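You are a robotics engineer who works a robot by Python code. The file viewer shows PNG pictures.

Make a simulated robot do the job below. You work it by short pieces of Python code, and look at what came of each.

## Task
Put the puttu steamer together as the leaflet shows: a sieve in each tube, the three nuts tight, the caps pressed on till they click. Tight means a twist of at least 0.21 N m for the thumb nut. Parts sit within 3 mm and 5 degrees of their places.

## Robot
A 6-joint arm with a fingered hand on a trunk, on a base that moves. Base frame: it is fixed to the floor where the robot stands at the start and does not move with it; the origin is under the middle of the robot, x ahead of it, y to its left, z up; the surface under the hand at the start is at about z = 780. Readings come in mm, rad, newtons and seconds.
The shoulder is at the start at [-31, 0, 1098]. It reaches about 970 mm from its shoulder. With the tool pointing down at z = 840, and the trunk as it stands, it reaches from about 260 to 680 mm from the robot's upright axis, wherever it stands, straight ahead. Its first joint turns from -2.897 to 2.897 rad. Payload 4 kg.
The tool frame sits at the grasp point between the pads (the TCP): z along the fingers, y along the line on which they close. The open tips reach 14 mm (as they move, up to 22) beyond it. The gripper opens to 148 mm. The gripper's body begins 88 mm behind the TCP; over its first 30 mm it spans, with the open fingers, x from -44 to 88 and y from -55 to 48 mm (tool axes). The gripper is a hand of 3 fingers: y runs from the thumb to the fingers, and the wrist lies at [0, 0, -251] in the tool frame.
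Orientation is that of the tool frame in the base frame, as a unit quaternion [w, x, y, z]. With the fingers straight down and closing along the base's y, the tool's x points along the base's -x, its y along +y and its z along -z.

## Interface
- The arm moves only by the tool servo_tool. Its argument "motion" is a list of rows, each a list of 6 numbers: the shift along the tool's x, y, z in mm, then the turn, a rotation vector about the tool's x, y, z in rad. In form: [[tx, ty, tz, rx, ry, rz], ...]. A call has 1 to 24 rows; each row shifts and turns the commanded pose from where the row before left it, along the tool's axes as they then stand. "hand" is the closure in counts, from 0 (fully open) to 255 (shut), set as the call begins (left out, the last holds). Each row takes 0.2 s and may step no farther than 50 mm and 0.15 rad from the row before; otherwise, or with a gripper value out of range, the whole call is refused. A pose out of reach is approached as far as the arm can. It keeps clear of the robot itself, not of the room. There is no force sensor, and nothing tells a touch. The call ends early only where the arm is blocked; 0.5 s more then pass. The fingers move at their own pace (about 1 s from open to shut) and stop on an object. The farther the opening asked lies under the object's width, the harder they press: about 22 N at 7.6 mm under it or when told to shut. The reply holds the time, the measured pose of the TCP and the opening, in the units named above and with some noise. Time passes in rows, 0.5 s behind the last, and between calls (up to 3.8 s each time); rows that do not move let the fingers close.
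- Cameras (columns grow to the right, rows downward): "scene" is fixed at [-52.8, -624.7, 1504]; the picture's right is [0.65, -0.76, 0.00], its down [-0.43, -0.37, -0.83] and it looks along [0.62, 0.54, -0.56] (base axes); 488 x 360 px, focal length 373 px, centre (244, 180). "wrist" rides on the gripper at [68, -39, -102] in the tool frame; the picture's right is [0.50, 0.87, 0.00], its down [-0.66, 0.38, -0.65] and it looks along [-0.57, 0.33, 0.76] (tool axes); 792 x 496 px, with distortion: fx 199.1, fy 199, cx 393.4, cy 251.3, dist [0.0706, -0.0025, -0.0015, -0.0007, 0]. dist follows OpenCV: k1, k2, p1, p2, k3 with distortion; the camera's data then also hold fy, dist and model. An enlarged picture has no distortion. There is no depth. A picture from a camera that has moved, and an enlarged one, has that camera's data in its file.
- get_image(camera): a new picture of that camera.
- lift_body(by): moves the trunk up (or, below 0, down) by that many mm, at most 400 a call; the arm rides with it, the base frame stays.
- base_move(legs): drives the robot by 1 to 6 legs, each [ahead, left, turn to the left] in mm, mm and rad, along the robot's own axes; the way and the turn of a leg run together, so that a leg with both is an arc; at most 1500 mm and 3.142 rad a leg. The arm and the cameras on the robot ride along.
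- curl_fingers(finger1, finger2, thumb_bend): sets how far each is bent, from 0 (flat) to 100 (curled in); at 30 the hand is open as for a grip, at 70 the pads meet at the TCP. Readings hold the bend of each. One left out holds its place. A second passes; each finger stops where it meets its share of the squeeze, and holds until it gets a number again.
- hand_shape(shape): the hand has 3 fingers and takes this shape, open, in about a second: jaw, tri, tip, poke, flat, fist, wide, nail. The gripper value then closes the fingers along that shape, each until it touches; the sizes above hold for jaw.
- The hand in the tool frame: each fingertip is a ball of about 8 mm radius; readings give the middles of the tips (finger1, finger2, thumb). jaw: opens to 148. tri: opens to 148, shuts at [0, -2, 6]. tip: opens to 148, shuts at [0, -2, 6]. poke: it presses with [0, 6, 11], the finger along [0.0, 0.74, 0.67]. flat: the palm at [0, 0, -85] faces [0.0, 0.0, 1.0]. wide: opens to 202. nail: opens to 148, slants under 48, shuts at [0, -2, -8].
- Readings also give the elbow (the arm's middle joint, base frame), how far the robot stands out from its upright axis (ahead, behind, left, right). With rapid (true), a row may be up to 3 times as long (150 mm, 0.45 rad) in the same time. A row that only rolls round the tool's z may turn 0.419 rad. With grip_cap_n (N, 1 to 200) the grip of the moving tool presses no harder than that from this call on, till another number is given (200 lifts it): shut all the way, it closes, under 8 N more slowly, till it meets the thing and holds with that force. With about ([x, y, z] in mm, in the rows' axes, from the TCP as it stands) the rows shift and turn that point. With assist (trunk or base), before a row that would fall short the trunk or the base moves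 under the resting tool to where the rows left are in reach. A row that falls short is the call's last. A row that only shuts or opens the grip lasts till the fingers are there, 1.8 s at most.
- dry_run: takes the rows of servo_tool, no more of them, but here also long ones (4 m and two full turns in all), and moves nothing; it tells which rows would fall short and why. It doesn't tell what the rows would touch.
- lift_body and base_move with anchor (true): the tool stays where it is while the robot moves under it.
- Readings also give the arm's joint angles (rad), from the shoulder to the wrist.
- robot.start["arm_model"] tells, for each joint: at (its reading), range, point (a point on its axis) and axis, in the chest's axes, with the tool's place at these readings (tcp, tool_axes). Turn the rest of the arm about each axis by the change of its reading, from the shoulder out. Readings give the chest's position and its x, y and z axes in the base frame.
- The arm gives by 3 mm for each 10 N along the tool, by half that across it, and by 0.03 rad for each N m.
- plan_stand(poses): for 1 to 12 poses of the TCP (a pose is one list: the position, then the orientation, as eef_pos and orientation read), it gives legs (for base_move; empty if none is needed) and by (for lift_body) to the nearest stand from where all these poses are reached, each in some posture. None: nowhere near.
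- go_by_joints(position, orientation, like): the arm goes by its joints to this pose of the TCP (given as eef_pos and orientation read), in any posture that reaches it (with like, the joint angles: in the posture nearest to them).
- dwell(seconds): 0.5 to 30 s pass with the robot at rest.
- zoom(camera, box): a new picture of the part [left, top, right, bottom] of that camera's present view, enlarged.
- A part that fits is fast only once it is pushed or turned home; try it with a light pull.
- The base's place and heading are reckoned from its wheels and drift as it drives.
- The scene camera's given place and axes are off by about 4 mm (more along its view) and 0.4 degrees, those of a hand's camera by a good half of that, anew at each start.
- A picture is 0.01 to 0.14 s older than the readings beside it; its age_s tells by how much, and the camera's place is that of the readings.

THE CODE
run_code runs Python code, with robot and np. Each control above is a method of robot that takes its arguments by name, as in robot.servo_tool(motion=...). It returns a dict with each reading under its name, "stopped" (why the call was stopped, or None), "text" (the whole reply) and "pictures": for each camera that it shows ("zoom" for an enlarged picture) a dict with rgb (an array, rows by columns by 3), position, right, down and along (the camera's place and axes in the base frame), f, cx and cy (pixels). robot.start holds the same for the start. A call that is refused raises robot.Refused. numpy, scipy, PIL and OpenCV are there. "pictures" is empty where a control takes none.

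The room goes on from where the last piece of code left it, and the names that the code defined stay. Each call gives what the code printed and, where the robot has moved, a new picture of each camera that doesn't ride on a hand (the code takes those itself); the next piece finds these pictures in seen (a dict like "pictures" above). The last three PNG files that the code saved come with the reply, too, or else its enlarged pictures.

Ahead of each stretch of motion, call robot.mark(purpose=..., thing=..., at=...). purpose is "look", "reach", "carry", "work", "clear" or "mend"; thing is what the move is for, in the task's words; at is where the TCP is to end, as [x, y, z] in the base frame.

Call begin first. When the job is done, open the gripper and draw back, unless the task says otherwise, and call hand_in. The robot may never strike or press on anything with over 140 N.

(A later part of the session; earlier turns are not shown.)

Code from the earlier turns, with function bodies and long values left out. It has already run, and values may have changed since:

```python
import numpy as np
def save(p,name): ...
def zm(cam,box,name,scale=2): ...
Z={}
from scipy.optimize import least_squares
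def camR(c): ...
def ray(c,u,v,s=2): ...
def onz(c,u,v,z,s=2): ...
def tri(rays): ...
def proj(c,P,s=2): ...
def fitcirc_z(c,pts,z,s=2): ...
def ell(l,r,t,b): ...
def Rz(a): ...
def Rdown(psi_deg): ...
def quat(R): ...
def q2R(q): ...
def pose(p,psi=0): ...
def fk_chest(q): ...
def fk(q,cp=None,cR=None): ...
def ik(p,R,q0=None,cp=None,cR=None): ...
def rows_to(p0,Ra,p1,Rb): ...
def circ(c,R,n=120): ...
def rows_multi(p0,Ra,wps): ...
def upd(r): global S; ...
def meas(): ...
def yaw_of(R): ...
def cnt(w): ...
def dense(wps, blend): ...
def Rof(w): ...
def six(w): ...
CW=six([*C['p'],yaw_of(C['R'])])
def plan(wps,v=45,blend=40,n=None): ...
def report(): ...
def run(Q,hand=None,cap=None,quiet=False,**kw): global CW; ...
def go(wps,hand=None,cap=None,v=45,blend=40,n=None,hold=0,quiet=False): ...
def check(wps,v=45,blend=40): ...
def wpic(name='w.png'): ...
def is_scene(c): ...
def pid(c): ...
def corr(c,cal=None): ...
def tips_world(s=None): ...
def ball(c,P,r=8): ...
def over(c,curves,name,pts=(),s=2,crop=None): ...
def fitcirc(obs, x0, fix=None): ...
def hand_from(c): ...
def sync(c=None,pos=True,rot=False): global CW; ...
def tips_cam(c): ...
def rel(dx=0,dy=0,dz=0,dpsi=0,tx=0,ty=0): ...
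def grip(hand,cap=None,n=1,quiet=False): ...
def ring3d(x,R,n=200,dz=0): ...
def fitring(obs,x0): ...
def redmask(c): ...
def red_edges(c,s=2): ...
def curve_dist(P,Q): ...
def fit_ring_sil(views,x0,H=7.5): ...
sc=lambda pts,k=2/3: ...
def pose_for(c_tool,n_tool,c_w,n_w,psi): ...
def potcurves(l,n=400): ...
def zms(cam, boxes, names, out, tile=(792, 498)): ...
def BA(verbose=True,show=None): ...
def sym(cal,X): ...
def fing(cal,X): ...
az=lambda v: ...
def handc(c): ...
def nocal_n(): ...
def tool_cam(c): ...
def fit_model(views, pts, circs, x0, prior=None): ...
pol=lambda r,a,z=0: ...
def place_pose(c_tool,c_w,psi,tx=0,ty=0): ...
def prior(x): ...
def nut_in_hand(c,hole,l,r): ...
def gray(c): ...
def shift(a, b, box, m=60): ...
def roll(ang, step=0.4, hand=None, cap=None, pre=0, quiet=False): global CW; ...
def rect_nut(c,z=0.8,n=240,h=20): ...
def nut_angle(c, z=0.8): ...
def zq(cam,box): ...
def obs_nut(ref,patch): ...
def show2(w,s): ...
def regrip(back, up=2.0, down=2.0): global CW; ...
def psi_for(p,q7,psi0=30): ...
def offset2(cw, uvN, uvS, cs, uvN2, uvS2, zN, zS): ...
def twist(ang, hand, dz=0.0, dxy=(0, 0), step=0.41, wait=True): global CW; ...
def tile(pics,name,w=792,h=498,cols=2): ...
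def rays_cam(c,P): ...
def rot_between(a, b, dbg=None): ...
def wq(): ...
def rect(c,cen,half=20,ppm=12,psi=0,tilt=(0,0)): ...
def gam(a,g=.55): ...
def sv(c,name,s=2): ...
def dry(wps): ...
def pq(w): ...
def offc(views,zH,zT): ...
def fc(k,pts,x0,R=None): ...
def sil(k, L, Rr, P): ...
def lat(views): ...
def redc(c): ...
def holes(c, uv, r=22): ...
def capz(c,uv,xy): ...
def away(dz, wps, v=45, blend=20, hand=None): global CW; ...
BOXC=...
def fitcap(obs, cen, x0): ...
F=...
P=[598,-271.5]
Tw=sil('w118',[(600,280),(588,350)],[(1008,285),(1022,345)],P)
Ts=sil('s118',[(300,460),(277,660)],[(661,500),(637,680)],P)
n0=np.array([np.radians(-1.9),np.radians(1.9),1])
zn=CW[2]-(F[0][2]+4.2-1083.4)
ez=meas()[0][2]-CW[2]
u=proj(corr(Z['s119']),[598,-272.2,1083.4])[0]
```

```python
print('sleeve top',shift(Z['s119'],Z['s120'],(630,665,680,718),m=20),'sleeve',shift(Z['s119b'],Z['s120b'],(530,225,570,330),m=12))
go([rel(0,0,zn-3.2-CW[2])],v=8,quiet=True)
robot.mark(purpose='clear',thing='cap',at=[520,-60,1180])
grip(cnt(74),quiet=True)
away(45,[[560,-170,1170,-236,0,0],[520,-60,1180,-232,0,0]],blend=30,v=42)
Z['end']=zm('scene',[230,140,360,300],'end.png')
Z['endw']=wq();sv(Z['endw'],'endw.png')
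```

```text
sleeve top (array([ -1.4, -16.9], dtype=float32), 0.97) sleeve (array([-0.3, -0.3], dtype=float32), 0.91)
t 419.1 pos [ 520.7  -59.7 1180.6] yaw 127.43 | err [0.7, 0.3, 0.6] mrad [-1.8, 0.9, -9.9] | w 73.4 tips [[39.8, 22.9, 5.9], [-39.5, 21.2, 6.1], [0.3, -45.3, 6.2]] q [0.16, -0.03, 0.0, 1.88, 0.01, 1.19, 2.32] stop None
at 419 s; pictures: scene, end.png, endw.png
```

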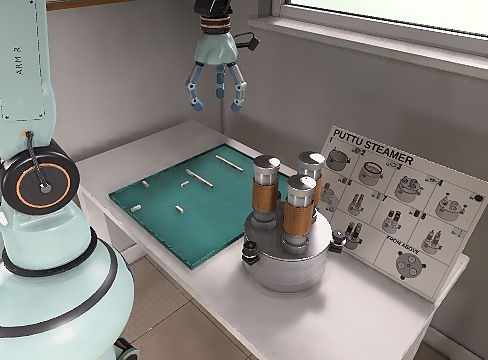

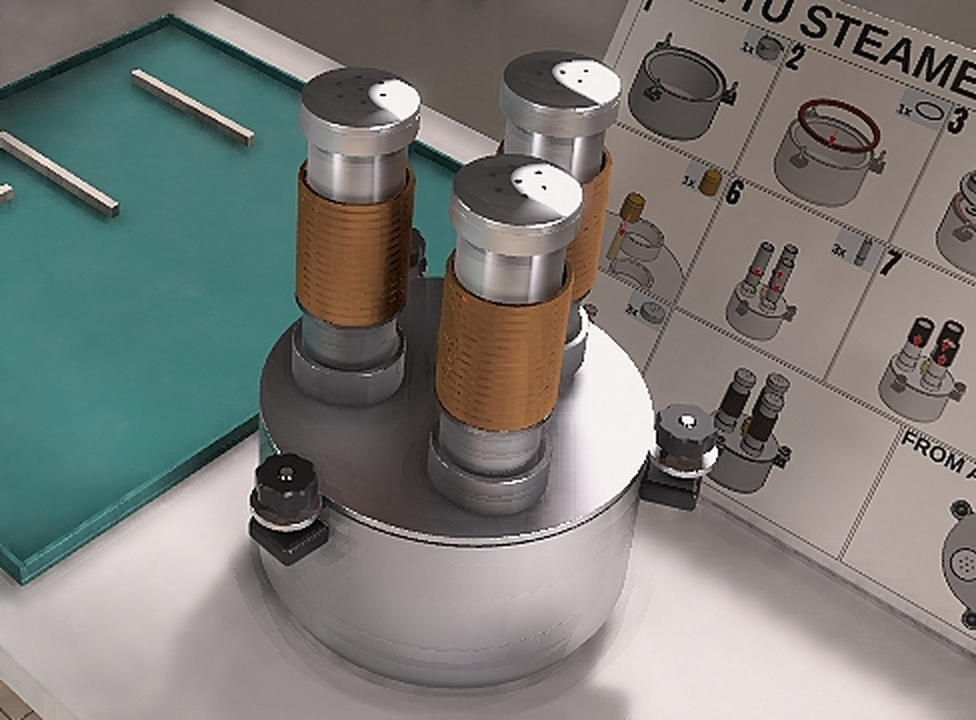

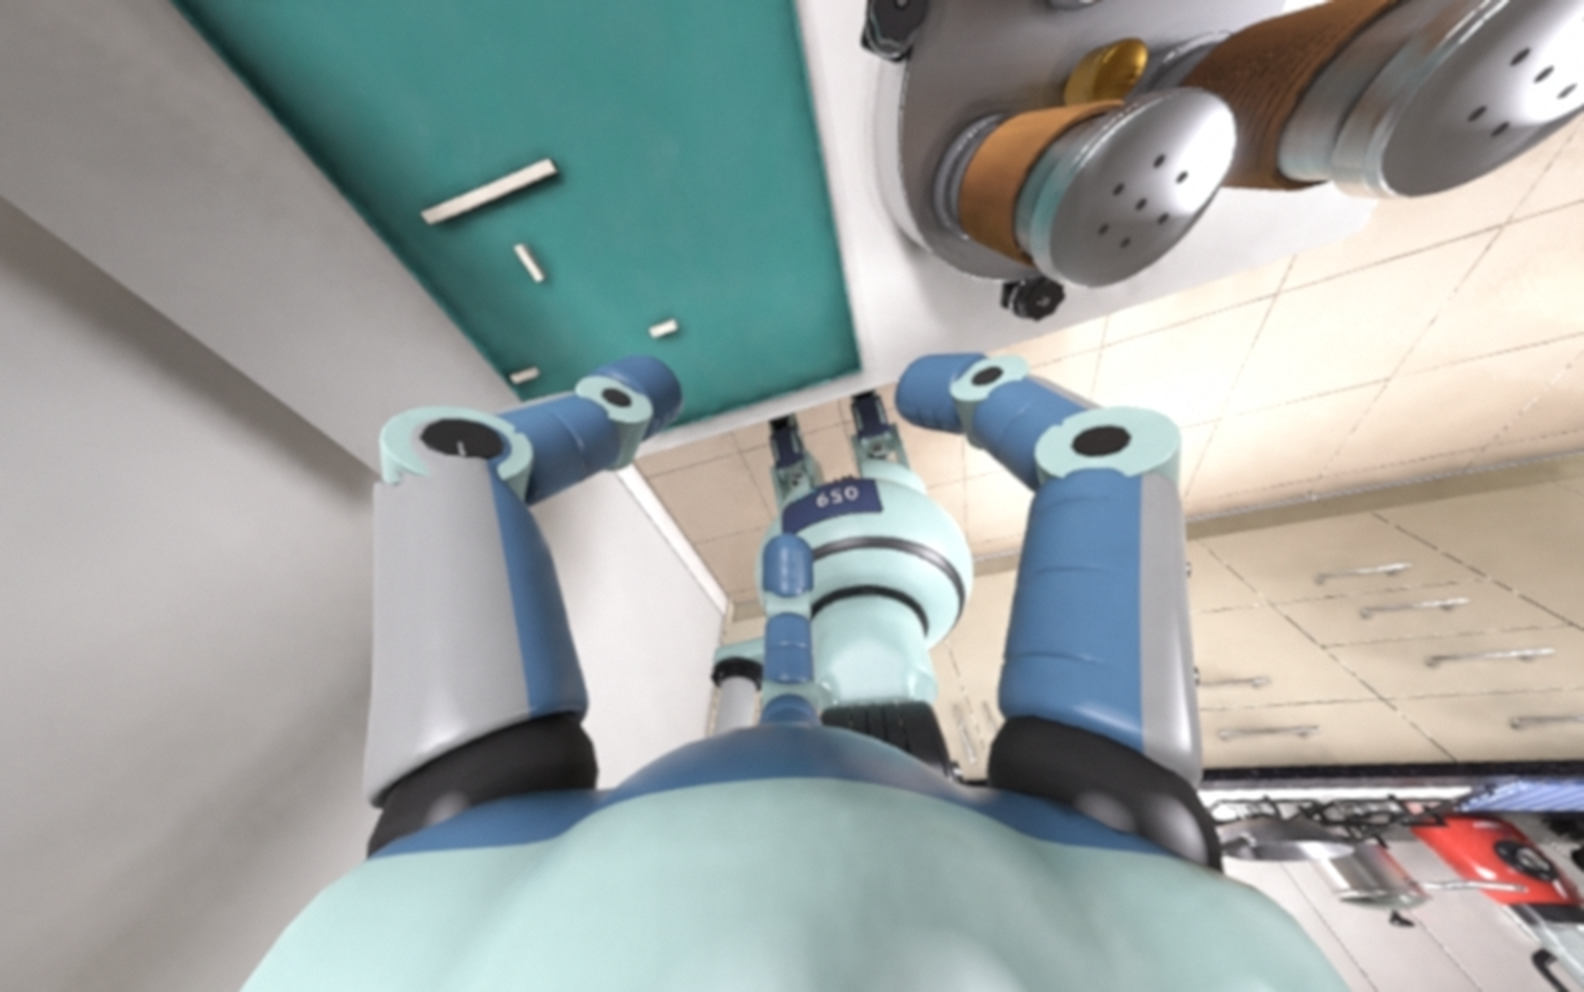

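```python
for n,box,xy,uv in (('C',[278,156,326,200],[499.9,-309.9],(485,400)),('B',[243,136,291,180],[516.2,-207.4],(484,393)),('A',[288,131,336,175],[598,-272.2],(487,408))):
    Z['e'+n]=zq('scene',box)
print('A vs pressed',shift(Z['s119'],Z['eA'],(380,350,620,480),m=15),'B',shift(Z['s113'],Z['eB'],(370,330,620,470),m=15),'C',shift(Z['s107'],Z['eC'],(370,330,620,480),m=15))
e=zm('scene',[238,190,356,280],'a.png')
print('S1',shift(Z['s56'],e,(50,400,180,560),m=10),'S2',shift(Z['s56'],e,(765,310,885,450),m=10))
e2=zm('scene',[240,140,340,256],'b.png')
print('sleeves',shift(Z['s84'],e2,(255,400,405,480),m=10),shift(Z['s84'],e2,(445,550,615,625),m=10),shift(Z['s84'],e2,(635,370,680,430),m=10))
Z['ew']=zm('wrist',[420,0,700,175],'c.png')
```

```text
A vs pressed (array([-7.7, -0. ], dtype=float32), 0.9) B (array([-3.1, -5.6], dtype=float32), 0.99) C (array([-3.1, -4. ], dtype=float32), 0.9)
S1 (array([0.8, 0.6], dtype=float32), 0.87) S2 (array([0.4, 0.2], dtype=float32), 0.9)
sleeves (array([ 1.7, -1.5], dtype=float32), 0.87) (array([ 1.5, -0.6], dtype=float32), 0.88) (array([ 0.2, -0.2], dtype=float32), 0.83)
at 419 s; pictures: a.png, b.png, c.png
```

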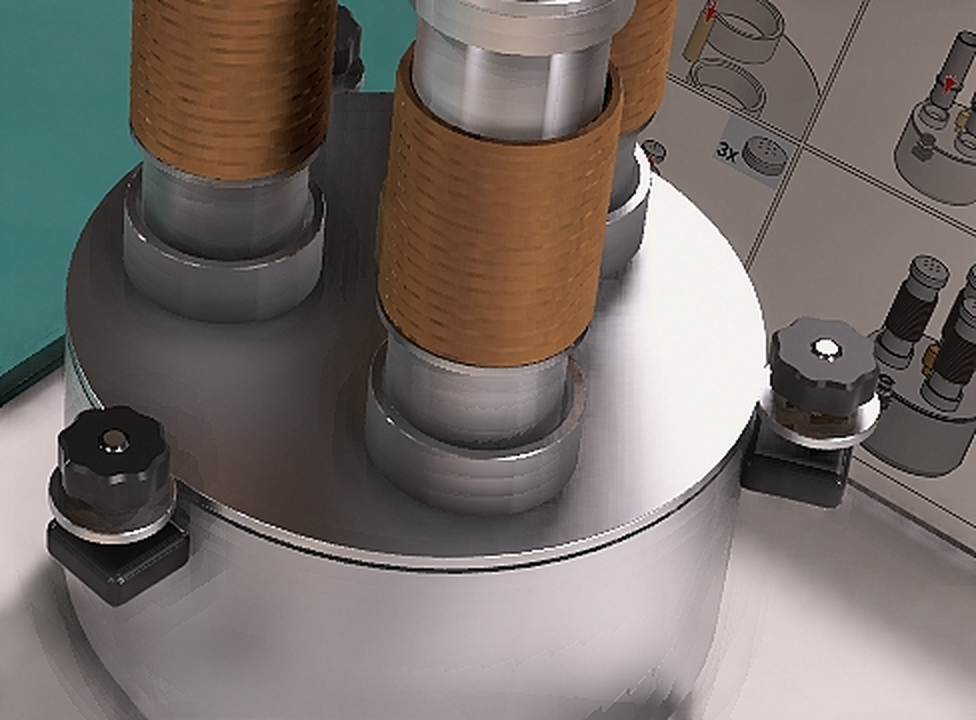

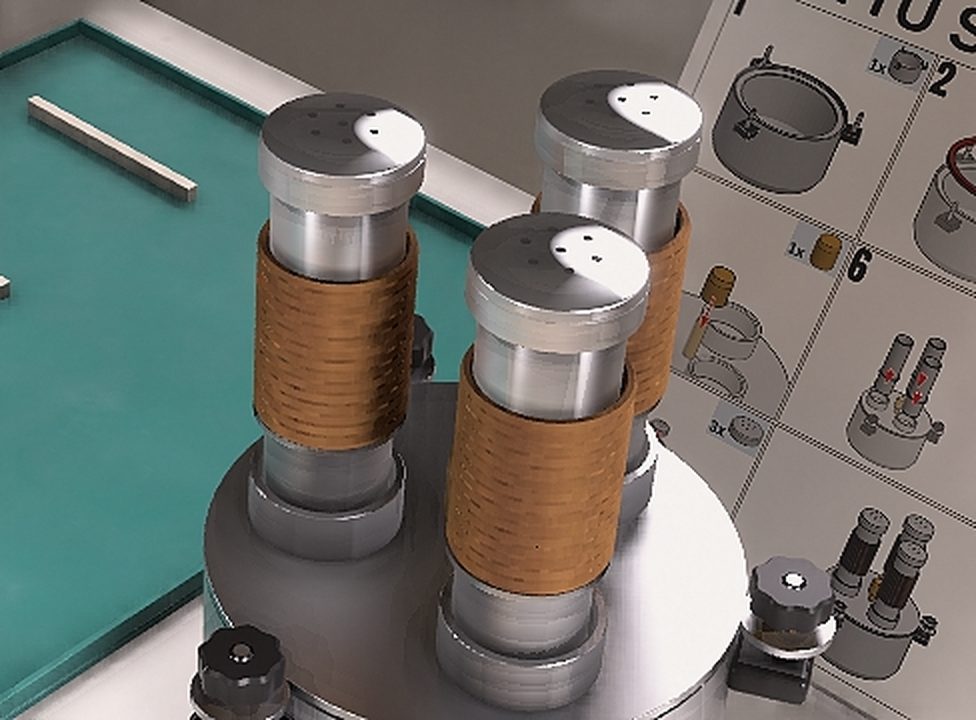

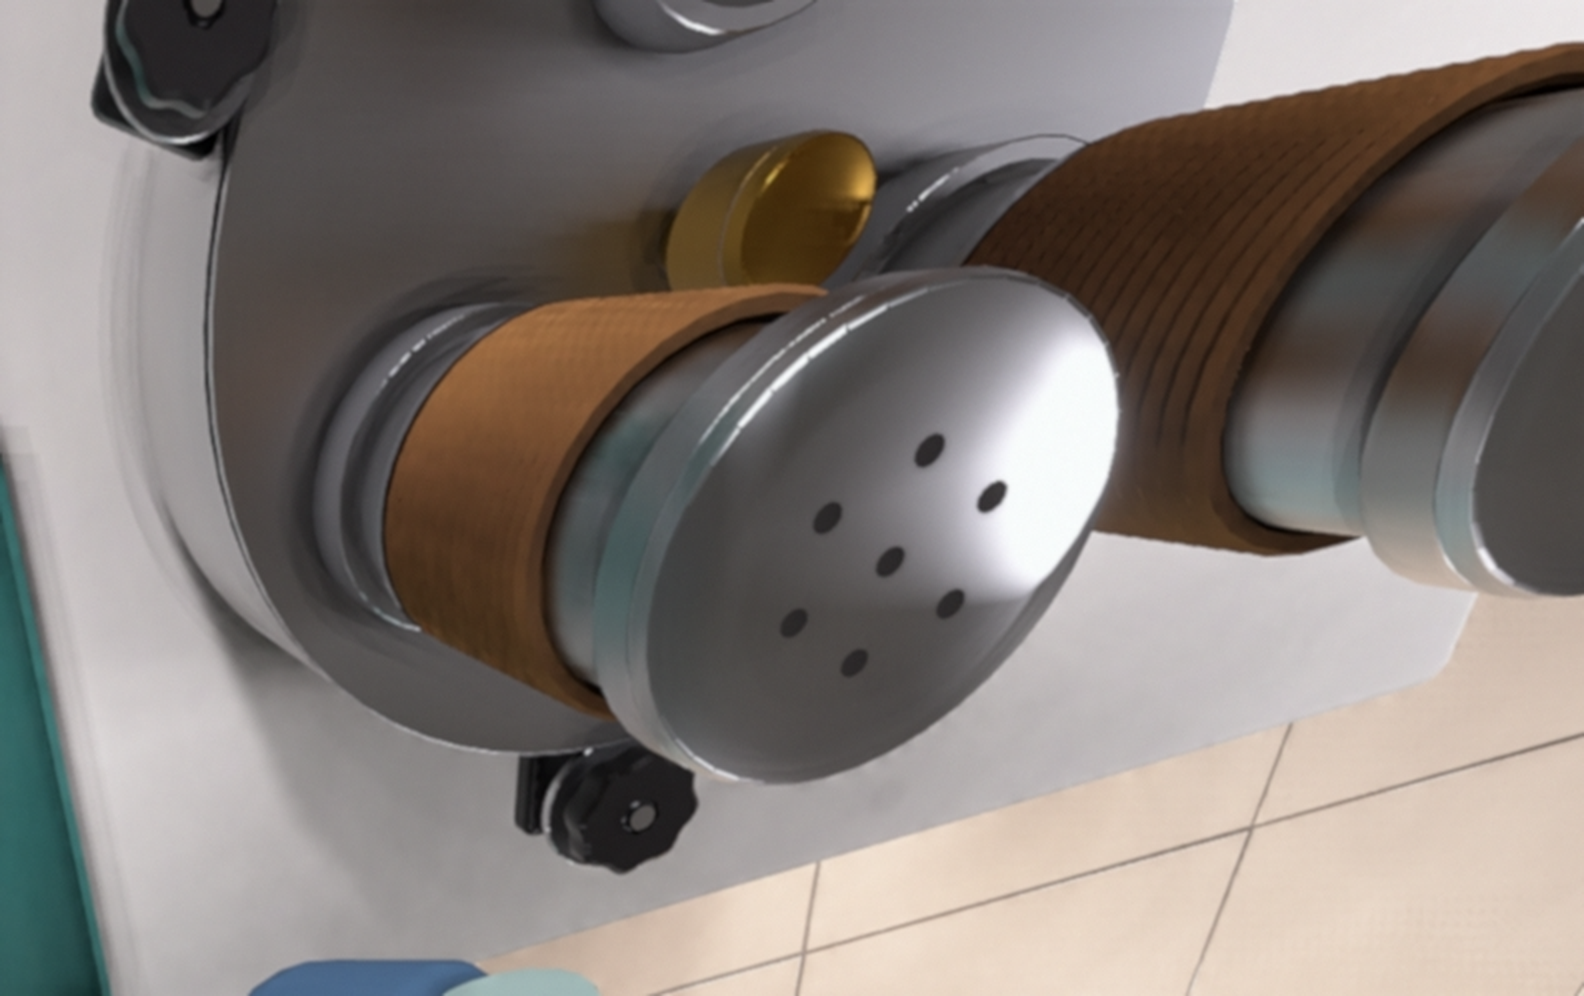

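Request:
hand_in()

```text
Handed in.
```

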